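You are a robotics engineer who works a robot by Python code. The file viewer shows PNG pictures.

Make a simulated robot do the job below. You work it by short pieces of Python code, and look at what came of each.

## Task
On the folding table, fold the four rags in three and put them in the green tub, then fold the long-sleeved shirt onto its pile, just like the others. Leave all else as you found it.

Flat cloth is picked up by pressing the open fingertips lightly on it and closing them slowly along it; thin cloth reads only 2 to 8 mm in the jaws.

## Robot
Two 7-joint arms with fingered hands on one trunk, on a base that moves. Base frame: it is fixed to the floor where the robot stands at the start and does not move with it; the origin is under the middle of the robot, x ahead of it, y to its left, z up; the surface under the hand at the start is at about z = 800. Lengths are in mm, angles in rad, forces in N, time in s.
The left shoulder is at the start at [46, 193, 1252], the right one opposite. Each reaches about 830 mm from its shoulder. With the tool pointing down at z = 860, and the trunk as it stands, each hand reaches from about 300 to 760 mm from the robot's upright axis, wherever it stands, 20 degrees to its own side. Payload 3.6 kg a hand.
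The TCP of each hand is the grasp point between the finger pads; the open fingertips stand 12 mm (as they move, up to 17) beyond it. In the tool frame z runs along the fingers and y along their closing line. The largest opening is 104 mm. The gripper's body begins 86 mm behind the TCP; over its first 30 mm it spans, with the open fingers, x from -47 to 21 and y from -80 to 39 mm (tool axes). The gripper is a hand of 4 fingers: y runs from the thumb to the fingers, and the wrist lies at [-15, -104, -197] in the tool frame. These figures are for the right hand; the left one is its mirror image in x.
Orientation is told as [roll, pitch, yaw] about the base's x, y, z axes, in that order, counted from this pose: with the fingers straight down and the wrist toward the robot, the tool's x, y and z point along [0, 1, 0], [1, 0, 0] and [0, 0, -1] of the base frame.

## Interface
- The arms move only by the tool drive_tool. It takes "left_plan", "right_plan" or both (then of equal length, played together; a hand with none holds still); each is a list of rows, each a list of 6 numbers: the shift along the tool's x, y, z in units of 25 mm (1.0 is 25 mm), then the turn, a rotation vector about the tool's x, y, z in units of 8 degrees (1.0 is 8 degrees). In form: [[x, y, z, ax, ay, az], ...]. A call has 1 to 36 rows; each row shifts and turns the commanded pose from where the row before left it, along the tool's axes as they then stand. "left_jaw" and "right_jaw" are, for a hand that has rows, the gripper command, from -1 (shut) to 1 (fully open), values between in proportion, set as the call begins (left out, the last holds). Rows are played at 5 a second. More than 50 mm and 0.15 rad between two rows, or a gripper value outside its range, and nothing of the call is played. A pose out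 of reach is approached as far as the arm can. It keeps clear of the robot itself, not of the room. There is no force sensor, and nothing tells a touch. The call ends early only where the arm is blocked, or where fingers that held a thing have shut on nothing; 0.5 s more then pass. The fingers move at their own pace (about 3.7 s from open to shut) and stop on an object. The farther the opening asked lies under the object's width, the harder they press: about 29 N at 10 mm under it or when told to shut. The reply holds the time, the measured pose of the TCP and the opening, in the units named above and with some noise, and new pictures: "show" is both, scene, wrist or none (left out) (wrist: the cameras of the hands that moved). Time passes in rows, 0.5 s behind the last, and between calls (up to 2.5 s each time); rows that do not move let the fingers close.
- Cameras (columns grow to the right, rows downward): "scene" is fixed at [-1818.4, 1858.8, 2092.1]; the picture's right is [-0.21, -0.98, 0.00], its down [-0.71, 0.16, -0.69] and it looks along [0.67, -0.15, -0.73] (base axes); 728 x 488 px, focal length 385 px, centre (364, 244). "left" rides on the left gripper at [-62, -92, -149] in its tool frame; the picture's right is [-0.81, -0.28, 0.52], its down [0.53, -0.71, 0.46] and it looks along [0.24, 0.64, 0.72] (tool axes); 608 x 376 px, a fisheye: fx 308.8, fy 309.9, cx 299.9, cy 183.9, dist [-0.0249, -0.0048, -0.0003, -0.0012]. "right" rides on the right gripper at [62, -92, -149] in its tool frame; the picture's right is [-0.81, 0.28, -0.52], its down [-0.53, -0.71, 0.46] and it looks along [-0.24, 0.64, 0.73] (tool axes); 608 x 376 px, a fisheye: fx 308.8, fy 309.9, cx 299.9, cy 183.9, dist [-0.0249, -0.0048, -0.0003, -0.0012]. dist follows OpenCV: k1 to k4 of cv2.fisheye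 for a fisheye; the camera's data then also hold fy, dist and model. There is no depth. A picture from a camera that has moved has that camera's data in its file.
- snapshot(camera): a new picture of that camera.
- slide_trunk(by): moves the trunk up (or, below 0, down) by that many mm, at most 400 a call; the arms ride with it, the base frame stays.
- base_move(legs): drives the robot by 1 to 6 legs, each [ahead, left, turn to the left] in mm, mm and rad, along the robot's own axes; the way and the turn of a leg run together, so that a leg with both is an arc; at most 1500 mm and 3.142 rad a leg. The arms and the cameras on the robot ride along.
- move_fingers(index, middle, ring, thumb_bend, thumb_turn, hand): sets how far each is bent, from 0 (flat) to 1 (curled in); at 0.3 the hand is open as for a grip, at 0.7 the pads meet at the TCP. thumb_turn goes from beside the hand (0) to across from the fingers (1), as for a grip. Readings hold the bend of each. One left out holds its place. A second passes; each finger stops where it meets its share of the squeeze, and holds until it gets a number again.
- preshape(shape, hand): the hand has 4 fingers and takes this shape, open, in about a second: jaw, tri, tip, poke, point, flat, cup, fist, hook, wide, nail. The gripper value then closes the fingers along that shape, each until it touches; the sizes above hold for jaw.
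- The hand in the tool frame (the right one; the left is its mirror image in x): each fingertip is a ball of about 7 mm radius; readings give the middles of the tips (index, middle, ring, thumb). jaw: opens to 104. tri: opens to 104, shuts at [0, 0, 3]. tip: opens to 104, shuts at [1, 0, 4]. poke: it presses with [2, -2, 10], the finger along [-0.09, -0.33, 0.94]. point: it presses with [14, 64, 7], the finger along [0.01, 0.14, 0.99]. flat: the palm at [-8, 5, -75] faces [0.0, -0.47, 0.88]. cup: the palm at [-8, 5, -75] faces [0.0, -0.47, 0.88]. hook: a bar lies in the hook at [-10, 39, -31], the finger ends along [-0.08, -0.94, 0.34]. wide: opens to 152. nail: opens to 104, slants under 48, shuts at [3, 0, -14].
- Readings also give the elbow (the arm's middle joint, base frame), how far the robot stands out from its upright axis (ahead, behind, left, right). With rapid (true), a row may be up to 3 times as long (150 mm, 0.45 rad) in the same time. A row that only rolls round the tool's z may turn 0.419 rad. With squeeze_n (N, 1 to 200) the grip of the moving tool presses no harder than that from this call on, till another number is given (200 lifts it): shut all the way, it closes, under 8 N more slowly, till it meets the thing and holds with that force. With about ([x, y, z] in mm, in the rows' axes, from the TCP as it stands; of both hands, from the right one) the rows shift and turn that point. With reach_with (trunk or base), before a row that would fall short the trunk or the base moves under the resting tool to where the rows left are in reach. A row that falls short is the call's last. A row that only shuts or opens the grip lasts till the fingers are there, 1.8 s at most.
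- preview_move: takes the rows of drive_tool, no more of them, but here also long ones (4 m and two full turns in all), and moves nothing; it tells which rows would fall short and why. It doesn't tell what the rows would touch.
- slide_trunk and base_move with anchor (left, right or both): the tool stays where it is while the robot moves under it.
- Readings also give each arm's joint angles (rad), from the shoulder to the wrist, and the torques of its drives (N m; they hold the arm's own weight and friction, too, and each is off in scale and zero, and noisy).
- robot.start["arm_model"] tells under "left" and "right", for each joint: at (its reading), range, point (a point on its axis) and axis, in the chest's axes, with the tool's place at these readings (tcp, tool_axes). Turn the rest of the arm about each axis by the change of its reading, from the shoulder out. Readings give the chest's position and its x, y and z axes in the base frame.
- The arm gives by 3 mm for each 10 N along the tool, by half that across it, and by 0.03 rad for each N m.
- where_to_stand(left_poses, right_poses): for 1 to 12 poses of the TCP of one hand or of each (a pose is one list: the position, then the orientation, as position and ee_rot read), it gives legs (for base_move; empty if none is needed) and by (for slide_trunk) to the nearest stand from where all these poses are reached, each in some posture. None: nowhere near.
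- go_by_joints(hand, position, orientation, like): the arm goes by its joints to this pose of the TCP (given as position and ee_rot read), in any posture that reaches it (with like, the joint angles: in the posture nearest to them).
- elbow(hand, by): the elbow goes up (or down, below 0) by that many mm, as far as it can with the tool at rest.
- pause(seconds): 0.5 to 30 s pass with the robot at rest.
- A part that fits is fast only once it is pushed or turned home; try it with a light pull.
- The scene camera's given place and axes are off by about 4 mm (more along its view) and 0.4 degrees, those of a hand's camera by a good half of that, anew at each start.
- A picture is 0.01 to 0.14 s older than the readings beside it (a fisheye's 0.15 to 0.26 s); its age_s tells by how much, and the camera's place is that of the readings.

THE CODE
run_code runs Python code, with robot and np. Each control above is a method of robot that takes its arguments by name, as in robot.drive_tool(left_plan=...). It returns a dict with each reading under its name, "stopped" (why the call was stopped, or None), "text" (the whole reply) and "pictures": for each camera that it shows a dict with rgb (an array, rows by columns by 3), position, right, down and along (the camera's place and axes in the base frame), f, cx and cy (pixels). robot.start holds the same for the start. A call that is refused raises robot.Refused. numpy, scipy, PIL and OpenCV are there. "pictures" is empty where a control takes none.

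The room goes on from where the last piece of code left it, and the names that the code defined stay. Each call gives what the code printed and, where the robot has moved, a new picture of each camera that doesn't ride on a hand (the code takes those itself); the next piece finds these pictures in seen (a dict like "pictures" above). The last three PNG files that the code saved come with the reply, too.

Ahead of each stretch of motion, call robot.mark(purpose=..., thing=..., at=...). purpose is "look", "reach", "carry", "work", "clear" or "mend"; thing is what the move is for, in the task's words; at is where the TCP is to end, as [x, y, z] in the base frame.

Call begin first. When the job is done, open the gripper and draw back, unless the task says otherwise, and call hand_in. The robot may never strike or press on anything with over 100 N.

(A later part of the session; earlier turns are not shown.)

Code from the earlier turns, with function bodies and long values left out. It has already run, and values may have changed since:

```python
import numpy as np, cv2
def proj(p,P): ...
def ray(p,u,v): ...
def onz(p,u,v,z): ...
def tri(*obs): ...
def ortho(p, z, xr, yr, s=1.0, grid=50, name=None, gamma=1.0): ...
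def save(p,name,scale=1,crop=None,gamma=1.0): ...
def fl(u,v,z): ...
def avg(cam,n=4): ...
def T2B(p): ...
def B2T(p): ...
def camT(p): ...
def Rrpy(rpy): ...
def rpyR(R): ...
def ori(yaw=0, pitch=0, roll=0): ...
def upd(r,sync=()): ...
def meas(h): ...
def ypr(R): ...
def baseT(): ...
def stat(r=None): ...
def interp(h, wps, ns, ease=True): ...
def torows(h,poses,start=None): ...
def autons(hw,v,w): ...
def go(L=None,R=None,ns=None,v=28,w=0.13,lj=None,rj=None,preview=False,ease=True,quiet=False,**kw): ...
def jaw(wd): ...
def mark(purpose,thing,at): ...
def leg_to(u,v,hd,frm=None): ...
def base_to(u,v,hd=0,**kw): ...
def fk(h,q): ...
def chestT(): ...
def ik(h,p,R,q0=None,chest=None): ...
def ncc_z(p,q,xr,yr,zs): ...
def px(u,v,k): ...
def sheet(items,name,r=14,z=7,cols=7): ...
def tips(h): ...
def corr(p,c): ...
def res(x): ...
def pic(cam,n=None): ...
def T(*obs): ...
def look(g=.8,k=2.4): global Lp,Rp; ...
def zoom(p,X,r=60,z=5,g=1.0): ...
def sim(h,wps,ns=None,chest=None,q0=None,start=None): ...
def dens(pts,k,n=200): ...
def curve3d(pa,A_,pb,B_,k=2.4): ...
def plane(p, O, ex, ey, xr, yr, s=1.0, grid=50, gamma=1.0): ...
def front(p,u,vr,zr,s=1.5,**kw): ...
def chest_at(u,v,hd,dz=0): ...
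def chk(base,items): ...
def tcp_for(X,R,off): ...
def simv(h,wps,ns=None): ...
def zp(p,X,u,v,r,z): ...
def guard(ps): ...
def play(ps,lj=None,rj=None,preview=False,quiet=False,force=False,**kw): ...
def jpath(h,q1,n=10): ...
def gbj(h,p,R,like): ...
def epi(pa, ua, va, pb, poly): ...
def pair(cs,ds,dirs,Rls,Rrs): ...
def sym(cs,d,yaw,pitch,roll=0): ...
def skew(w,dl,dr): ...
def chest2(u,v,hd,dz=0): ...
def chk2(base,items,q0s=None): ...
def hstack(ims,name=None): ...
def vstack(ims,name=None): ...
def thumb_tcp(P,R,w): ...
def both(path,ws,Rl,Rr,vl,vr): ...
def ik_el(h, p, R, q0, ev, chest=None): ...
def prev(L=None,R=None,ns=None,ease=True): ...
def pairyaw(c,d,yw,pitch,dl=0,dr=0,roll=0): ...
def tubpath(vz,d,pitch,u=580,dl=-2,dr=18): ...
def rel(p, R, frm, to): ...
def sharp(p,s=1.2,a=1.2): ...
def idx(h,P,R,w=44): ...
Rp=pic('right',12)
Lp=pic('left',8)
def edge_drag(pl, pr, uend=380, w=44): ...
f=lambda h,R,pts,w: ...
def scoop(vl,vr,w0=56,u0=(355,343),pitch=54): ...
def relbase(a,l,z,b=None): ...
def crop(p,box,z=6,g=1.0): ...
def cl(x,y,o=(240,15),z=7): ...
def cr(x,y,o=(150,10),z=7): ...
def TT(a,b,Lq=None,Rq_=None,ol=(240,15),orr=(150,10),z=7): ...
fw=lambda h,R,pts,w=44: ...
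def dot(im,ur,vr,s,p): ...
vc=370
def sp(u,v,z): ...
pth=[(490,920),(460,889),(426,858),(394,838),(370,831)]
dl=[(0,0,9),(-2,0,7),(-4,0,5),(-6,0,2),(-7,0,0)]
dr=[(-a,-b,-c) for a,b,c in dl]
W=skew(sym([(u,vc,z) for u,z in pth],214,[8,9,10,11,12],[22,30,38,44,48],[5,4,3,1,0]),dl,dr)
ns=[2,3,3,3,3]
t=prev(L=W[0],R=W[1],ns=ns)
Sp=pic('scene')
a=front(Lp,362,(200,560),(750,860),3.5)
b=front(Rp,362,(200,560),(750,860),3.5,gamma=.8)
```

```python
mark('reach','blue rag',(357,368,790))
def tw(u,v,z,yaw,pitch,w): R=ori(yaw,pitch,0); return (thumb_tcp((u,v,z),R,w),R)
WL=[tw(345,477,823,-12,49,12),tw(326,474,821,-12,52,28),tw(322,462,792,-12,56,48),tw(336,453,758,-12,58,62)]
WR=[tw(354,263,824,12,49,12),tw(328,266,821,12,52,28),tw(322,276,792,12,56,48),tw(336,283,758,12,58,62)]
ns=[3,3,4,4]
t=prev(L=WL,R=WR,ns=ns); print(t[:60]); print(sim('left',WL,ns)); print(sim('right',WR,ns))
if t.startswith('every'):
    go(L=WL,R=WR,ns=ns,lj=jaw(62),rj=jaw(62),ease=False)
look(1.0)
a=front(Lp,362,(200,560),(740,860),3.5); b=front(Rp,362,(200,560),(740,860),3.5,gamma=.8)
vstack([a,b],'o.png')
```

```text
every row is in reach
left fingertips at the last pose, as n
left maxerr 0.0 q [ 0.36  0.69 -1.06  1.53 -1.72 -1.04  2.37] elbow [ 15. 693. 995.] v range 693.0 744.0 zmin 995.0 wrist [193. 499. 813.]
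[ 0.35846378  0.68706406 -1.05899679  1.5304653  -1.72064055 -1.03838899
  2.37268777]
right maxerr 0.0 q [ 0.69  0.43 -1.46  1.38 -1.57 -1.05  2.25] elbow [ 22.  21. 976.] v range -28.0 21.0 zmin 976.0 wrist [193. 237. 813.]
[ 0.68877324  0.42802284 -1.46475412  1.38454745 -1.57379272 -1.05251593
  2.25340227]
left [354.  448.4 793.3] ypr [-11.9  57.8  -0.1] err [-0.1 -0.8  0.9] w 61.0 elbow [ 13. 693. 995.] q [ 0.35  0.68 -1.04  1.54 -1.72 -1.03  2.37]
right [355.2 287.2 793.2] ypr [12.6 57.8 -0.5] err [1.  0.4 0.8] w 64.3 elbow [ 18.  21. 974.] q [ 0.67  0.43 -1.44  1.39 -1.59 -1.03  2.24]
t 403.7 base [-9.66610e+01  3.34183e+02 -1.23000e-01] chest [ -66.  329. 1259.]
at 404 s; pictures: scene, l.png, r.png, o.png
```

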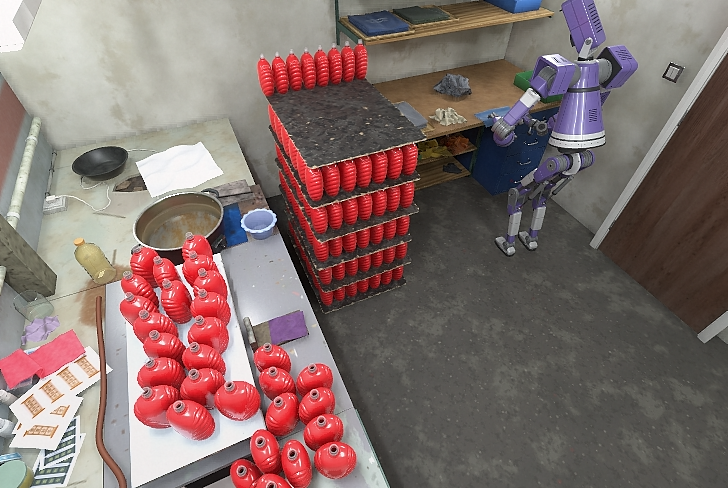

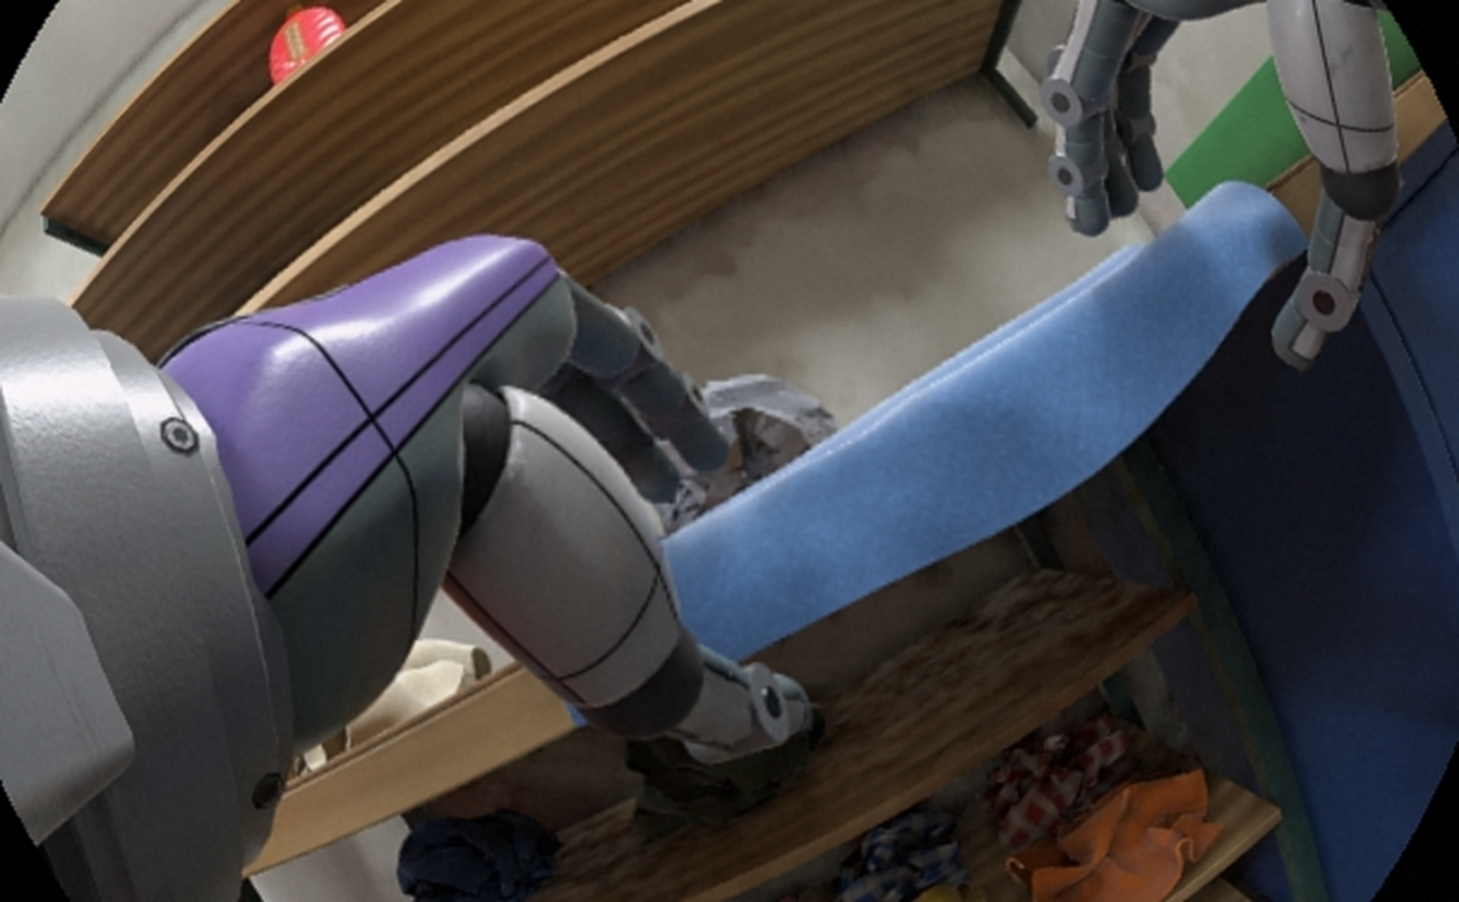

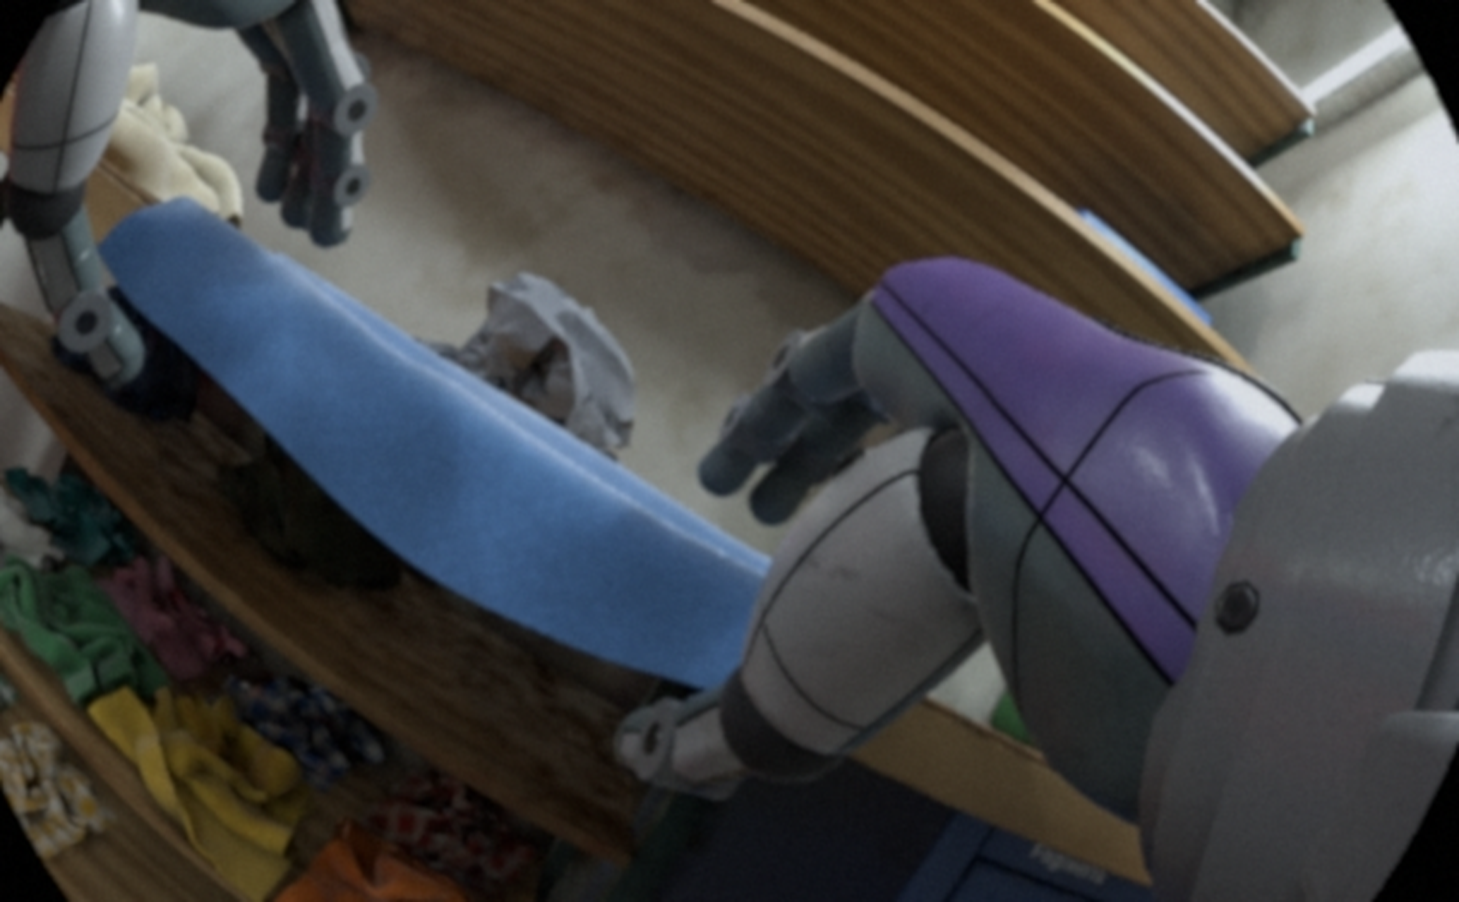

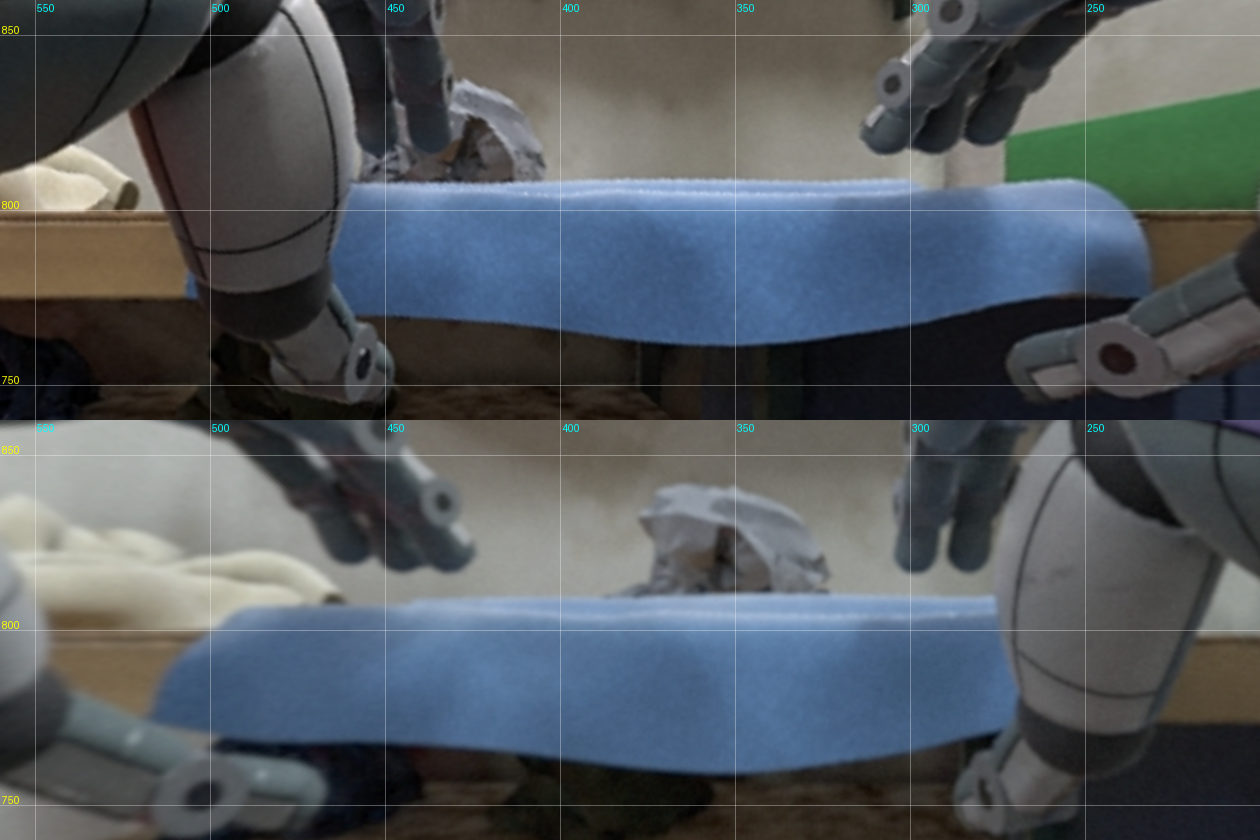

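```python
mark('reach','blue rag',(380,368,817))
Rl,Rr=ori(-12,58,0),ori(12,58,0); vl,vr=453,283
wl,wr=both([(356,752),(375,756)],[68,68],Rl,Rr,vl,vr)
go(L=wl,R=wr,ns=[2,2],lj=jaw(68),rj=jaw(68),quiet=True)
wl,wr=both([(372,773),(369,785),(369,798),(372,806),(375,809),(375,809)],[57,46,35,23,11,2],Rl,Rr,vl,vr)
go(L=wl,R=wr,ns=[2,2,2,2,2,3],lj=-1,rj=-1,squeeze_n=15,ease=False)
look(1.0)
```

```text
left [377.5 453.  817.7] ypr [-11.9  57.7  -0.1] err [-0.1  0.5 -0.3] w 0.0 elbow [  25.  704. 1004.] q [ 0.39  0.73 -1.02  1.61 -1.64 -0.98  2.31]
right [378.5 283.7 819.7] ypr [12.5 57.8 -0.4] err [0.9 0.2 1.7] w 0.0 elbow [ 30.  11. 983.] q [ 0.72  0.46 -1.41  1.47 -1.51 -0.98  2.18]
t 408.1 base [-9.66610e+01  3.34183e+02 -1.23000e-01] chest [ -67.  329. 1259.]
at 408 s; pictures: scene, l.png, r.png
```

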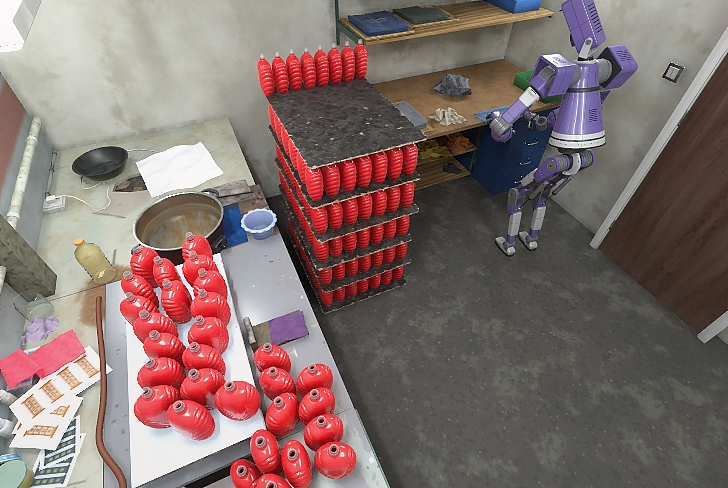

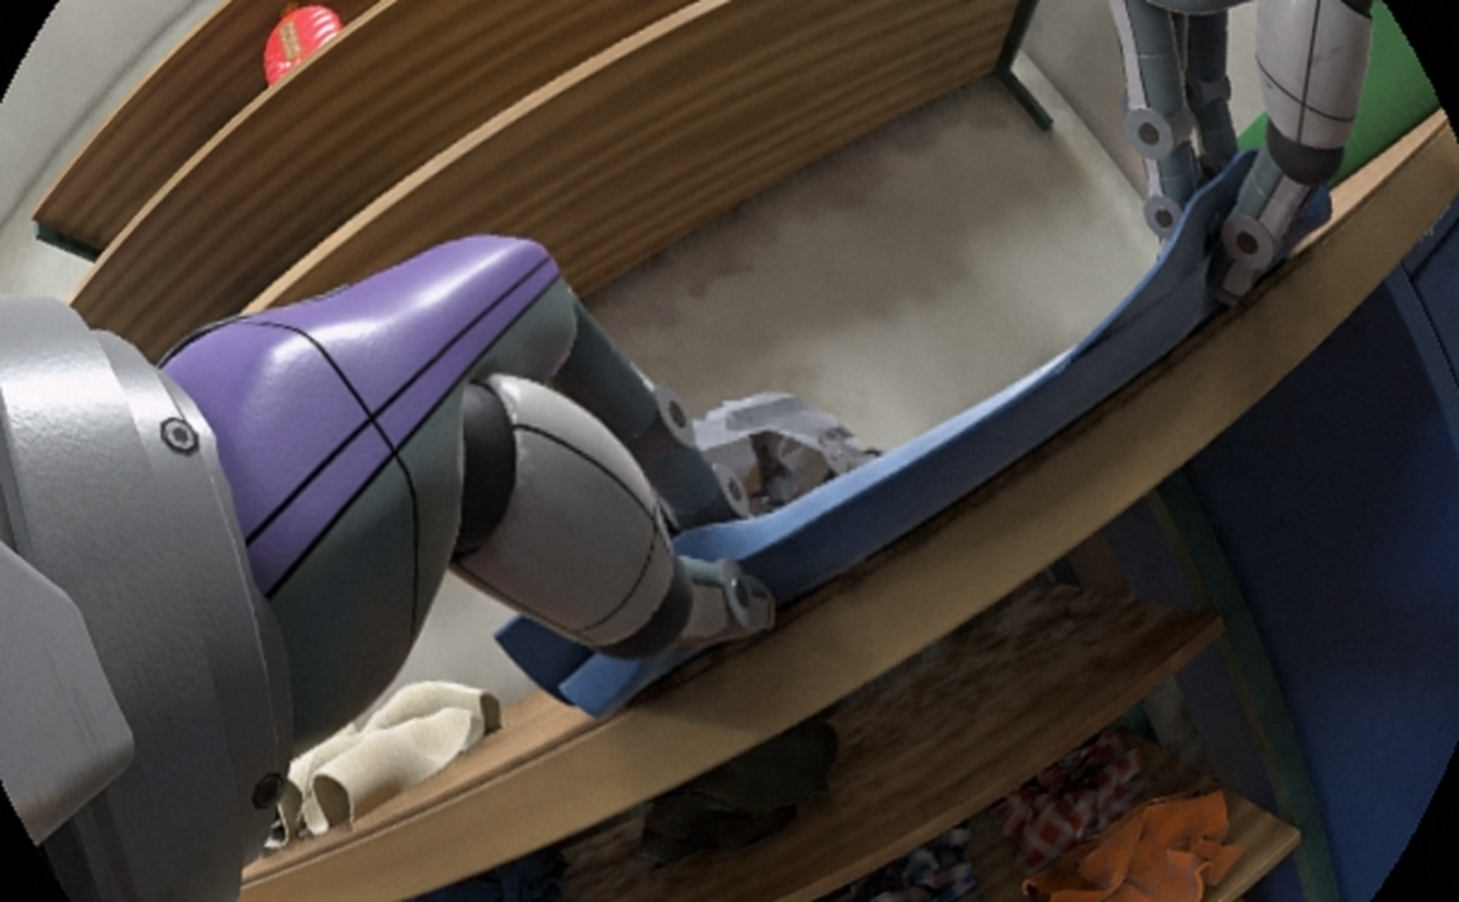

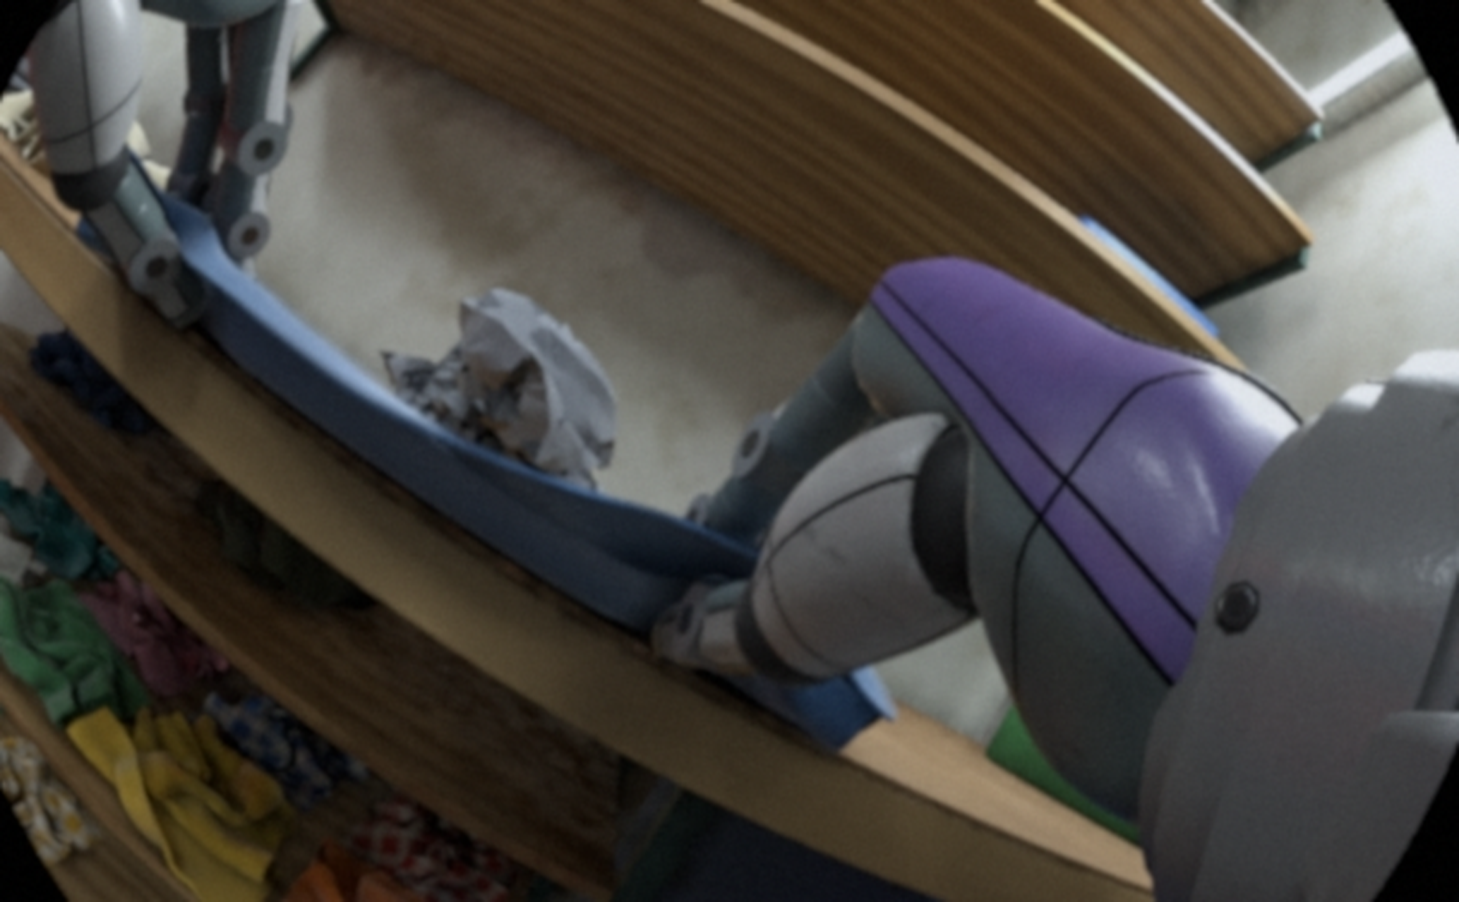

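```python
B=(-96.7,334.2,-0.123)
c=relbase(553,121,1052,B); print(c)
w1=sym([(405,368,850),(440,369,915)],169,[12,10],[48,32])
a=pairyaw((468,380,990),169,-14,16,-6,14)
b=pairyaw(c,170,-49,10,-2,18)
WL=w1[0]+[a[0],b[0]]; WR=w1[1]+[a[1],b[1]]
ns=[3,4,6,7]
t=prev(L=WL,R=WR,ns=ns); print(t[:60]); print(sim('left',WL,ns)); print(sim('right',WR,ns))
if t.startswith('every'):
    mark('carry','blue rag',tuple(c))
    go(L=WL,R=WR,ns=ns)
look(1.0); PC1=(Lp,Rp)
```

```text
[ 466.96760366  386.4382291  1052.        ]
every row is in reach
left fingertips at the last pose, as n
left maxerr 0.0 q [ 1.53  0.85 -1.06  1.47  1.51 -0.96 -0.28] elbow [ 214.  709. 1182.] v range 709.0 753.0 zmin 1010.0 wrist [ 482.  527. 1191.]
[ 1.53005361  0.84833801 -1.06334927  1.47304273  1.51028806 -0.96171406
 -0.28442741]
right maxerr 0.0 q [ 1.74  0.08 -1.47  1.75  0.63 -2.01  1.84] elbow [ 237.  103. 1201.] v range -17.0 103.0 zmin 985.0 wrist [ 312.  368. 1191.]
[ 1.73519305  0.08140206 -1.47494868  1.74525894  0.62811073 -2.00713
  1.84472277]
left [ 531.1  441.  1052.1] ypr [-51.1  10.   -0.1] err [-0.  -1.2  0.1] w 0.0 elbow [ 214.  709. 1183.] q [ 1.54  0.85 -1.07  1.47  1.52 -0.96 -0.28]
right [ 404.2  331.3 1053.5] ypr [-31.1  10.   -0. ] err [1.3 0.6 1.5] w 0.0 elbow [ 237.  105. 1198.] q [ 1.72  0.08 -1.46  1.74  0.61 -2.02  1.83]
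t 412.9 base [-9.66610e+01  3.34183e+02 -1.23000e-01] chest [ -66.  329. 1259.]
at 413 s; pictures: scene, l.png, r.png
```

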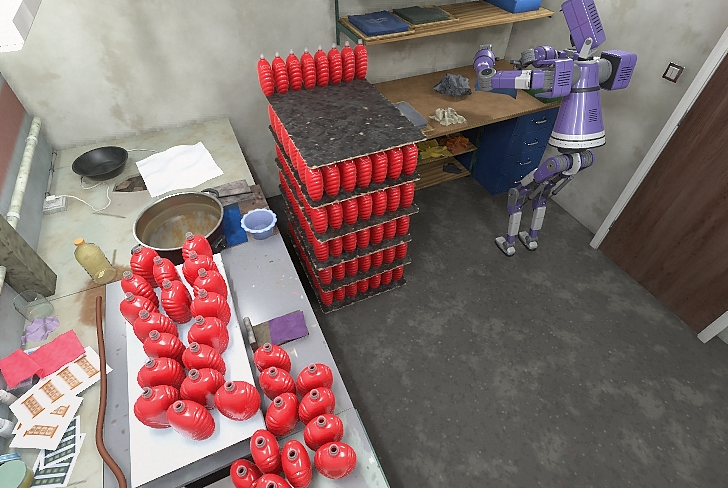

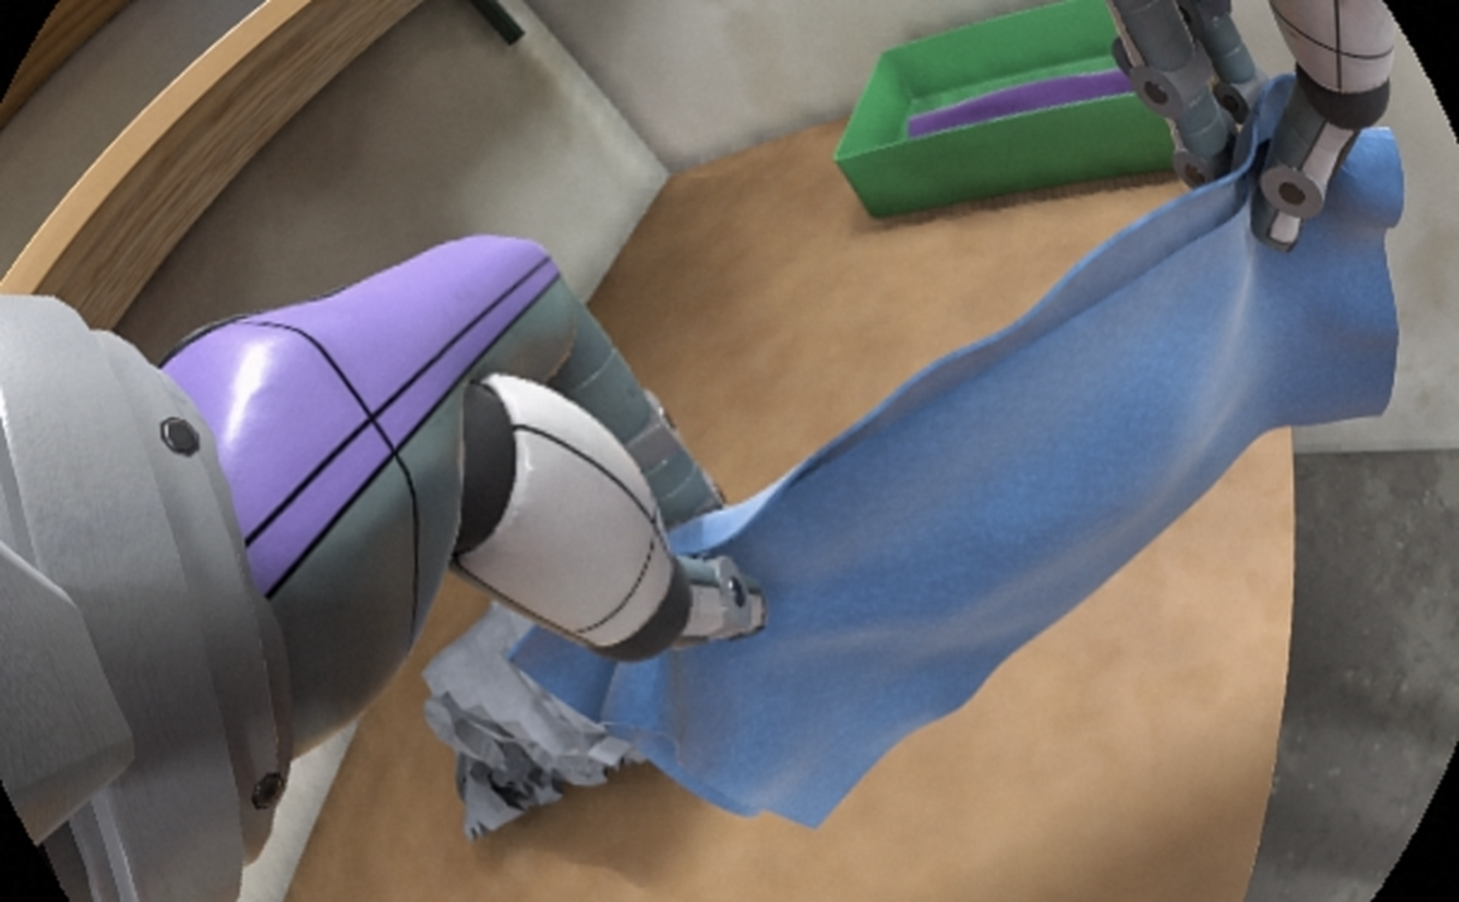

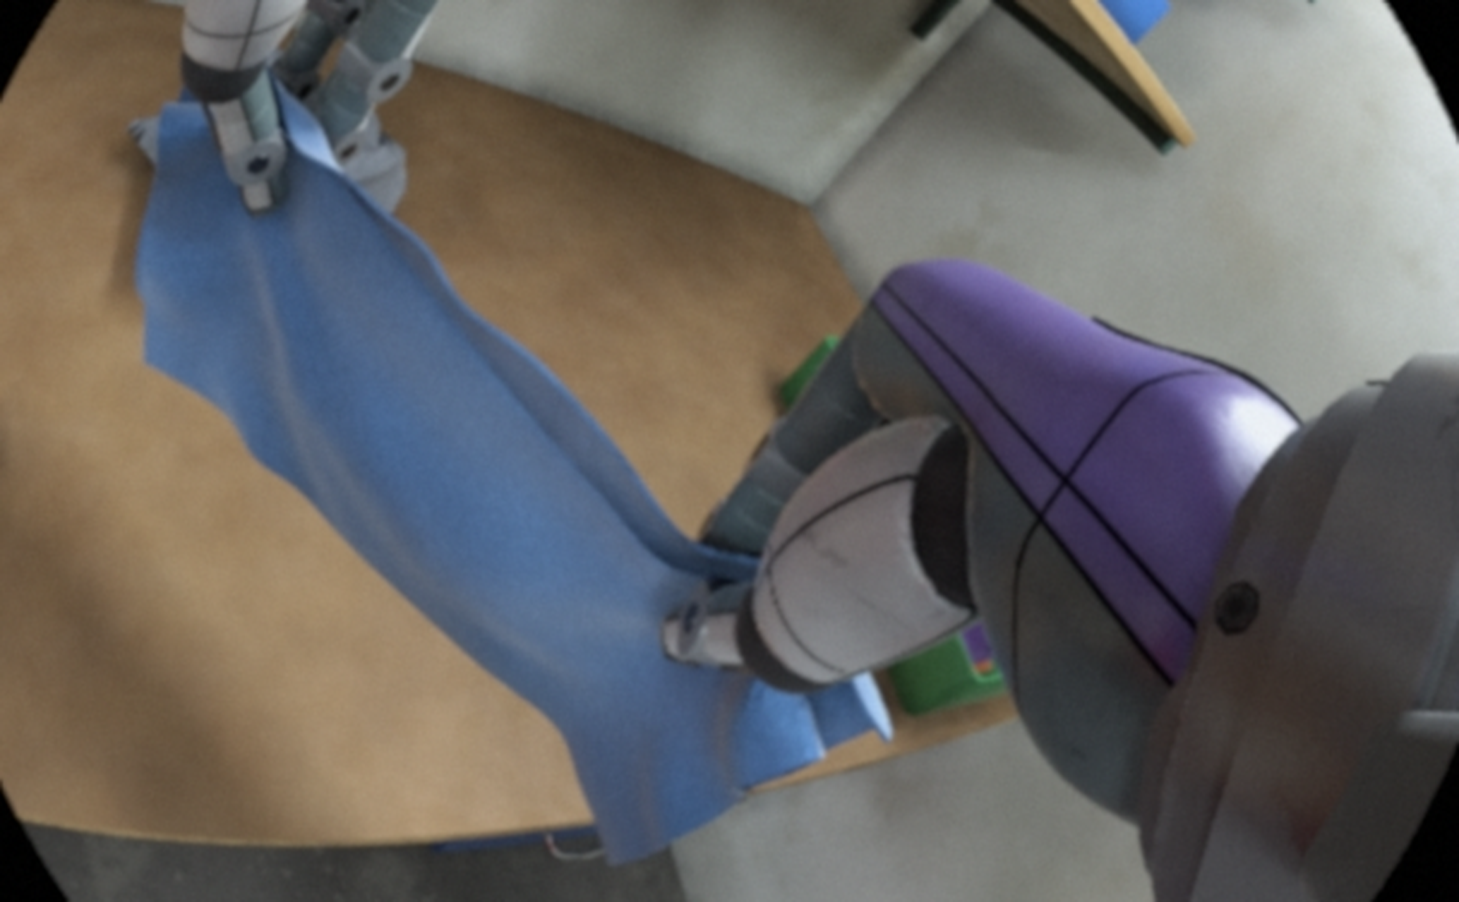

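```python
mark('carry','blue rag',(587,-120,1052))
upd(robot.elbow(hand='right',by=-140)); stat()
base_to(120,210,np.radians(-48))
look(1.0); PC2=(Lp,Rp)
```

```text
left [ 530.9  440.8 1052.5] ypr [-51.1  10.   -0.1] err [-0.2 -1.4  0.5] w 0.0 elbow [ 214.  709. 1183.] q [ 1.54  0.85 -1.07  1.47  1.52 -0.96 -0.28]
right [ 404.   331.2 1053.8] ypr [-31.1   9.9   0. ] err [1.2 0.6 1.8] w 0.0 elbow [ 237.  105. 1198.] q [ 1.72  0.08 -1.46  1.74  0.61 -2.02  1.83]
t 413.5 base [-9.66800e+01  3.34085e+02 -1.23000e-01] chest [ -67.  329. 1259.]
left [ 668.9 -118.3 1051.9] ypr [-91.9  10.   -0.1] err [0. 0. 0.] w 0.0 elbow [ 605.  292. 1183.] q [ 1.54  0.85 -1.07  1.47  1.51 -0.96 -0.28]
right [ 500.9 -118.4 1053. ] ypr [-71.8   9.9   0. ] err [0. 0. 0.] w 0.0 elbow [ 225. -180. 1197.] q [ 1.72  0.08 -1.46  1.74  0.61 -2.01  1.82]
t 416.2 base [128.531 207.149  -0.831] chest [ 144.  189. 1259.]
at 416 s; pictures: scene, l.png, r.png
```

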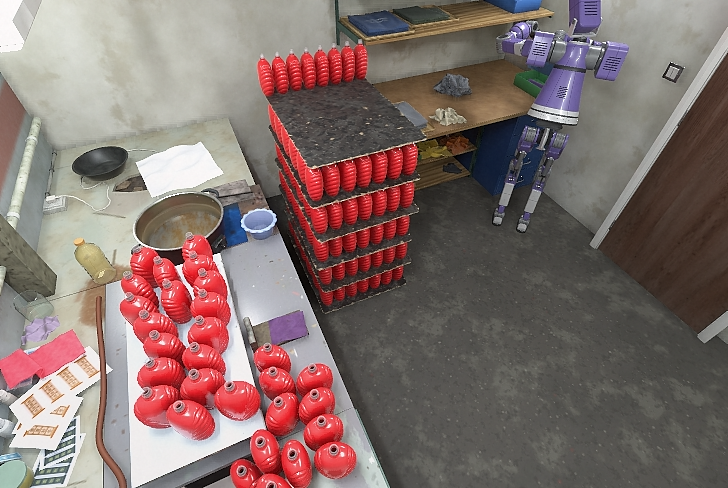

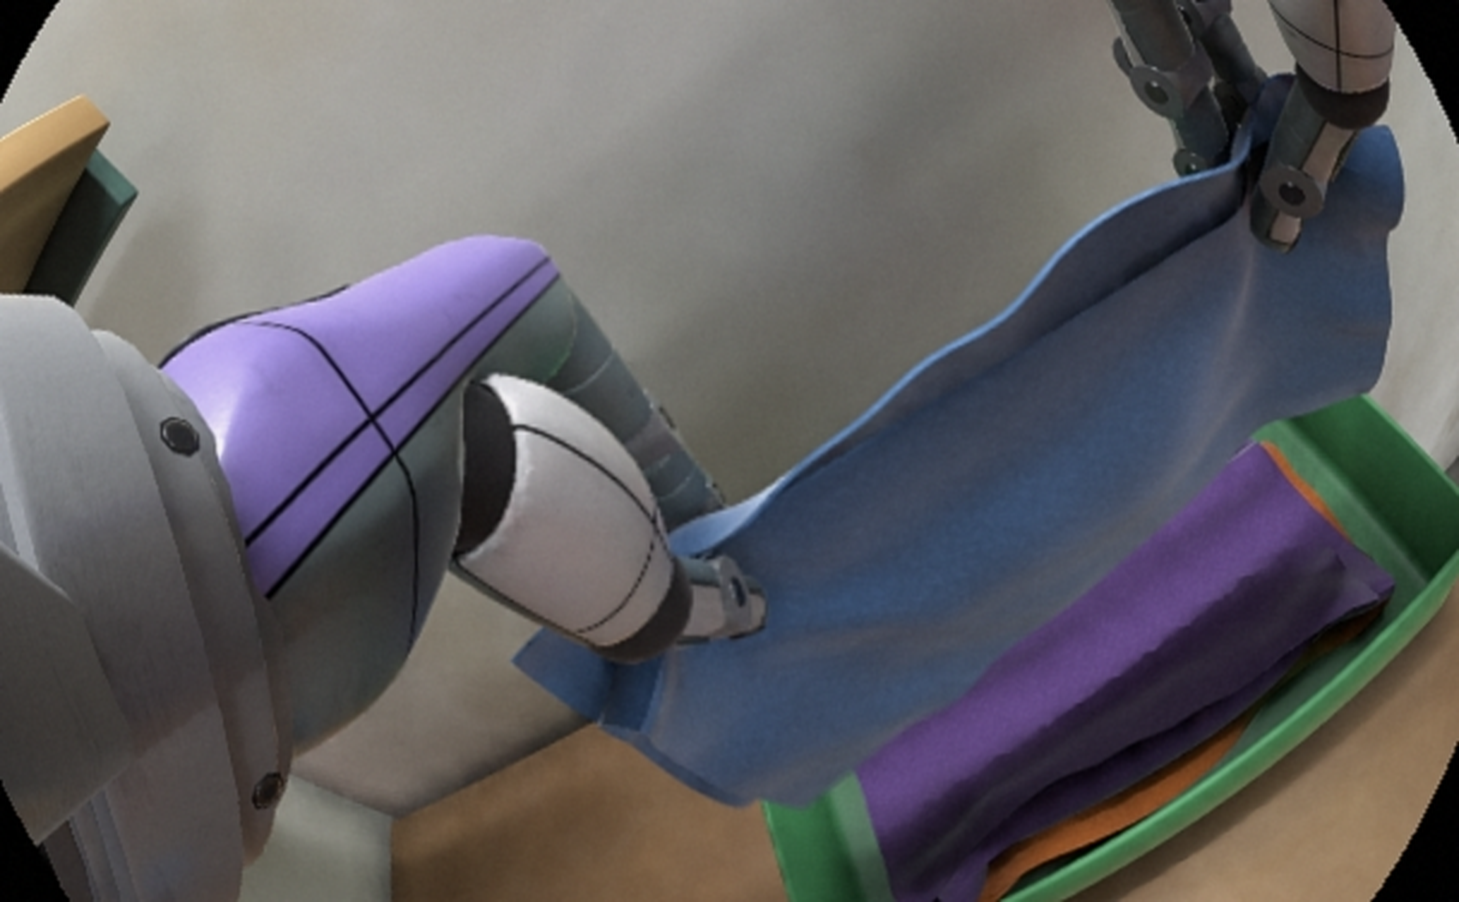

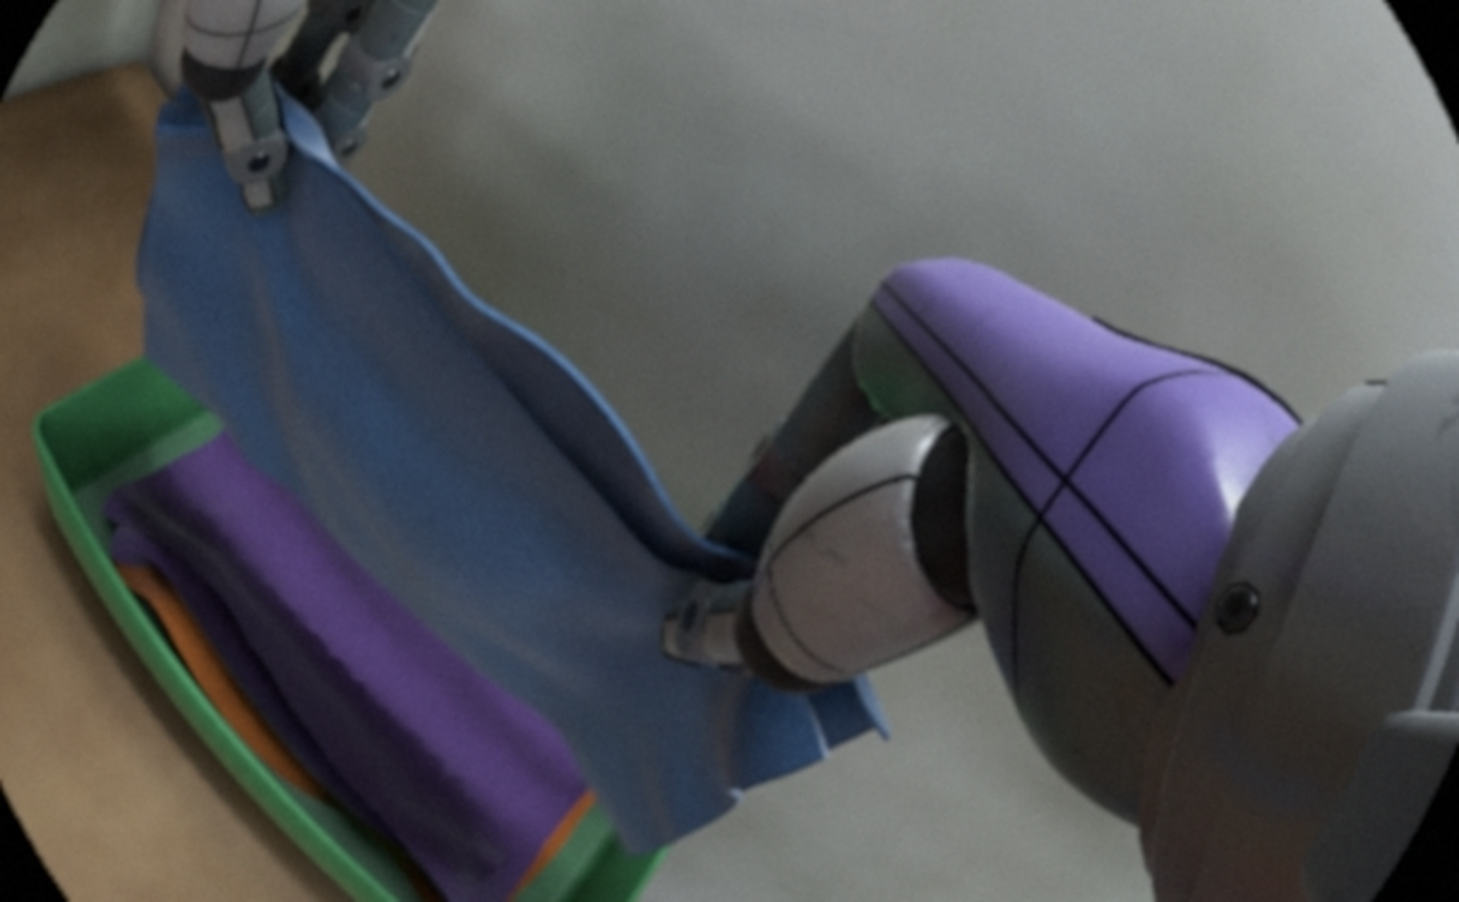

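```python
look(1.0)
print('hemL',T((Lp,812,810,2.4),(Rp,146,360,2.4)))
print('hemR',T((Lp,1375,392,2.4),(Rp,630,853,2.4)))
print(onz(Rp,35/2.4,425/2.4,885))
wl,wr=tubpath([(-160,1015),(-215,992),(-218,953),(-195,922),(-160,886),(-126,851)],170,[12,12,12,12,10,8],u=585)
ns=[3,3,2,3,3,3]
for k in range(1,7): sim('right',wr[:k],ns[:k])
t=prev(L=wl,R=wr,ns=ns); print(t)
```

```text
hemL (array([710.7, -92. , 939.6]), [2.2, 2.2])
hemR (array([ 440.7, -107.1,  930.6]), [0.2, 0.2])
[748.52853084 -40.81514838 885.        ]
right maxerr 0.0 q [ 1.68  0.16 -1.53  1.71  0.53 -1.89  1.81] elbow [ 204. -194. 1183.] v range -194.0 -184.0 zmin 1183.0 wrist [ 454.  -68. 1150.]
right maxerr 0.0 q [ 1.66  0.25 -1.55  1.63  0.5  -1.73  1.75] elbow [ 181. -209. 1178.] v range -209.0 -183.0 zmin 1178.0 wrist [ 454. -123. 1127.]
right maxerr 0.0 q [ 1.61  0.24 -1.6   1.57  0.44 -1.66  1.78] elbow [ 179. -204. 1159.] v range -209.0 -183.0 zmin 1159.0 wrist [ 454. -126. 1088.]
right maxerr 0.0 q [ 1.55  0.2  -1.63  1.56  0.39 -1.67  1.83] elbow [ 187. -192. 1141.] v range -209.0 -183.0 zmin 1141.0 wrist [ 454. -103. 1057.]
right maxerr 0.0 q [ 1.48  0.13 -1.66  1.52  0.37 -1.67  1.89] elbow [ 196. -173. 1120.] v range -209.0 -173.0 zmin 1120.0 wrist [ 456.  -72. 1025.]
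right maxerr 0.0 q [ 1.41  0.07 -1.69  1.46  0.35 -1.66  1.93] elbow [ 205. -152. 1100.] v range -209.0 -152.0 zmin 1100.0 wrist [457. -43. 993.]
every row is in reach
left fingertips at the last pose, as now bent (base frame): [[680.0, 3.0, 848.0], [693.0, 8.0, 847.0], [708.0, 14.0, 850.0], [681.0, 18.0, 846.0]]
right fingertips at the last pose, as now bent (base frame): [[519.0, -29.0, 848.0], [506.0, -33.0, 846.0], [490.0, -38.0, 851.0], [510.0, -18.0, 846.0]]
at 418 s; pictures: scene, l.png, r.png
```

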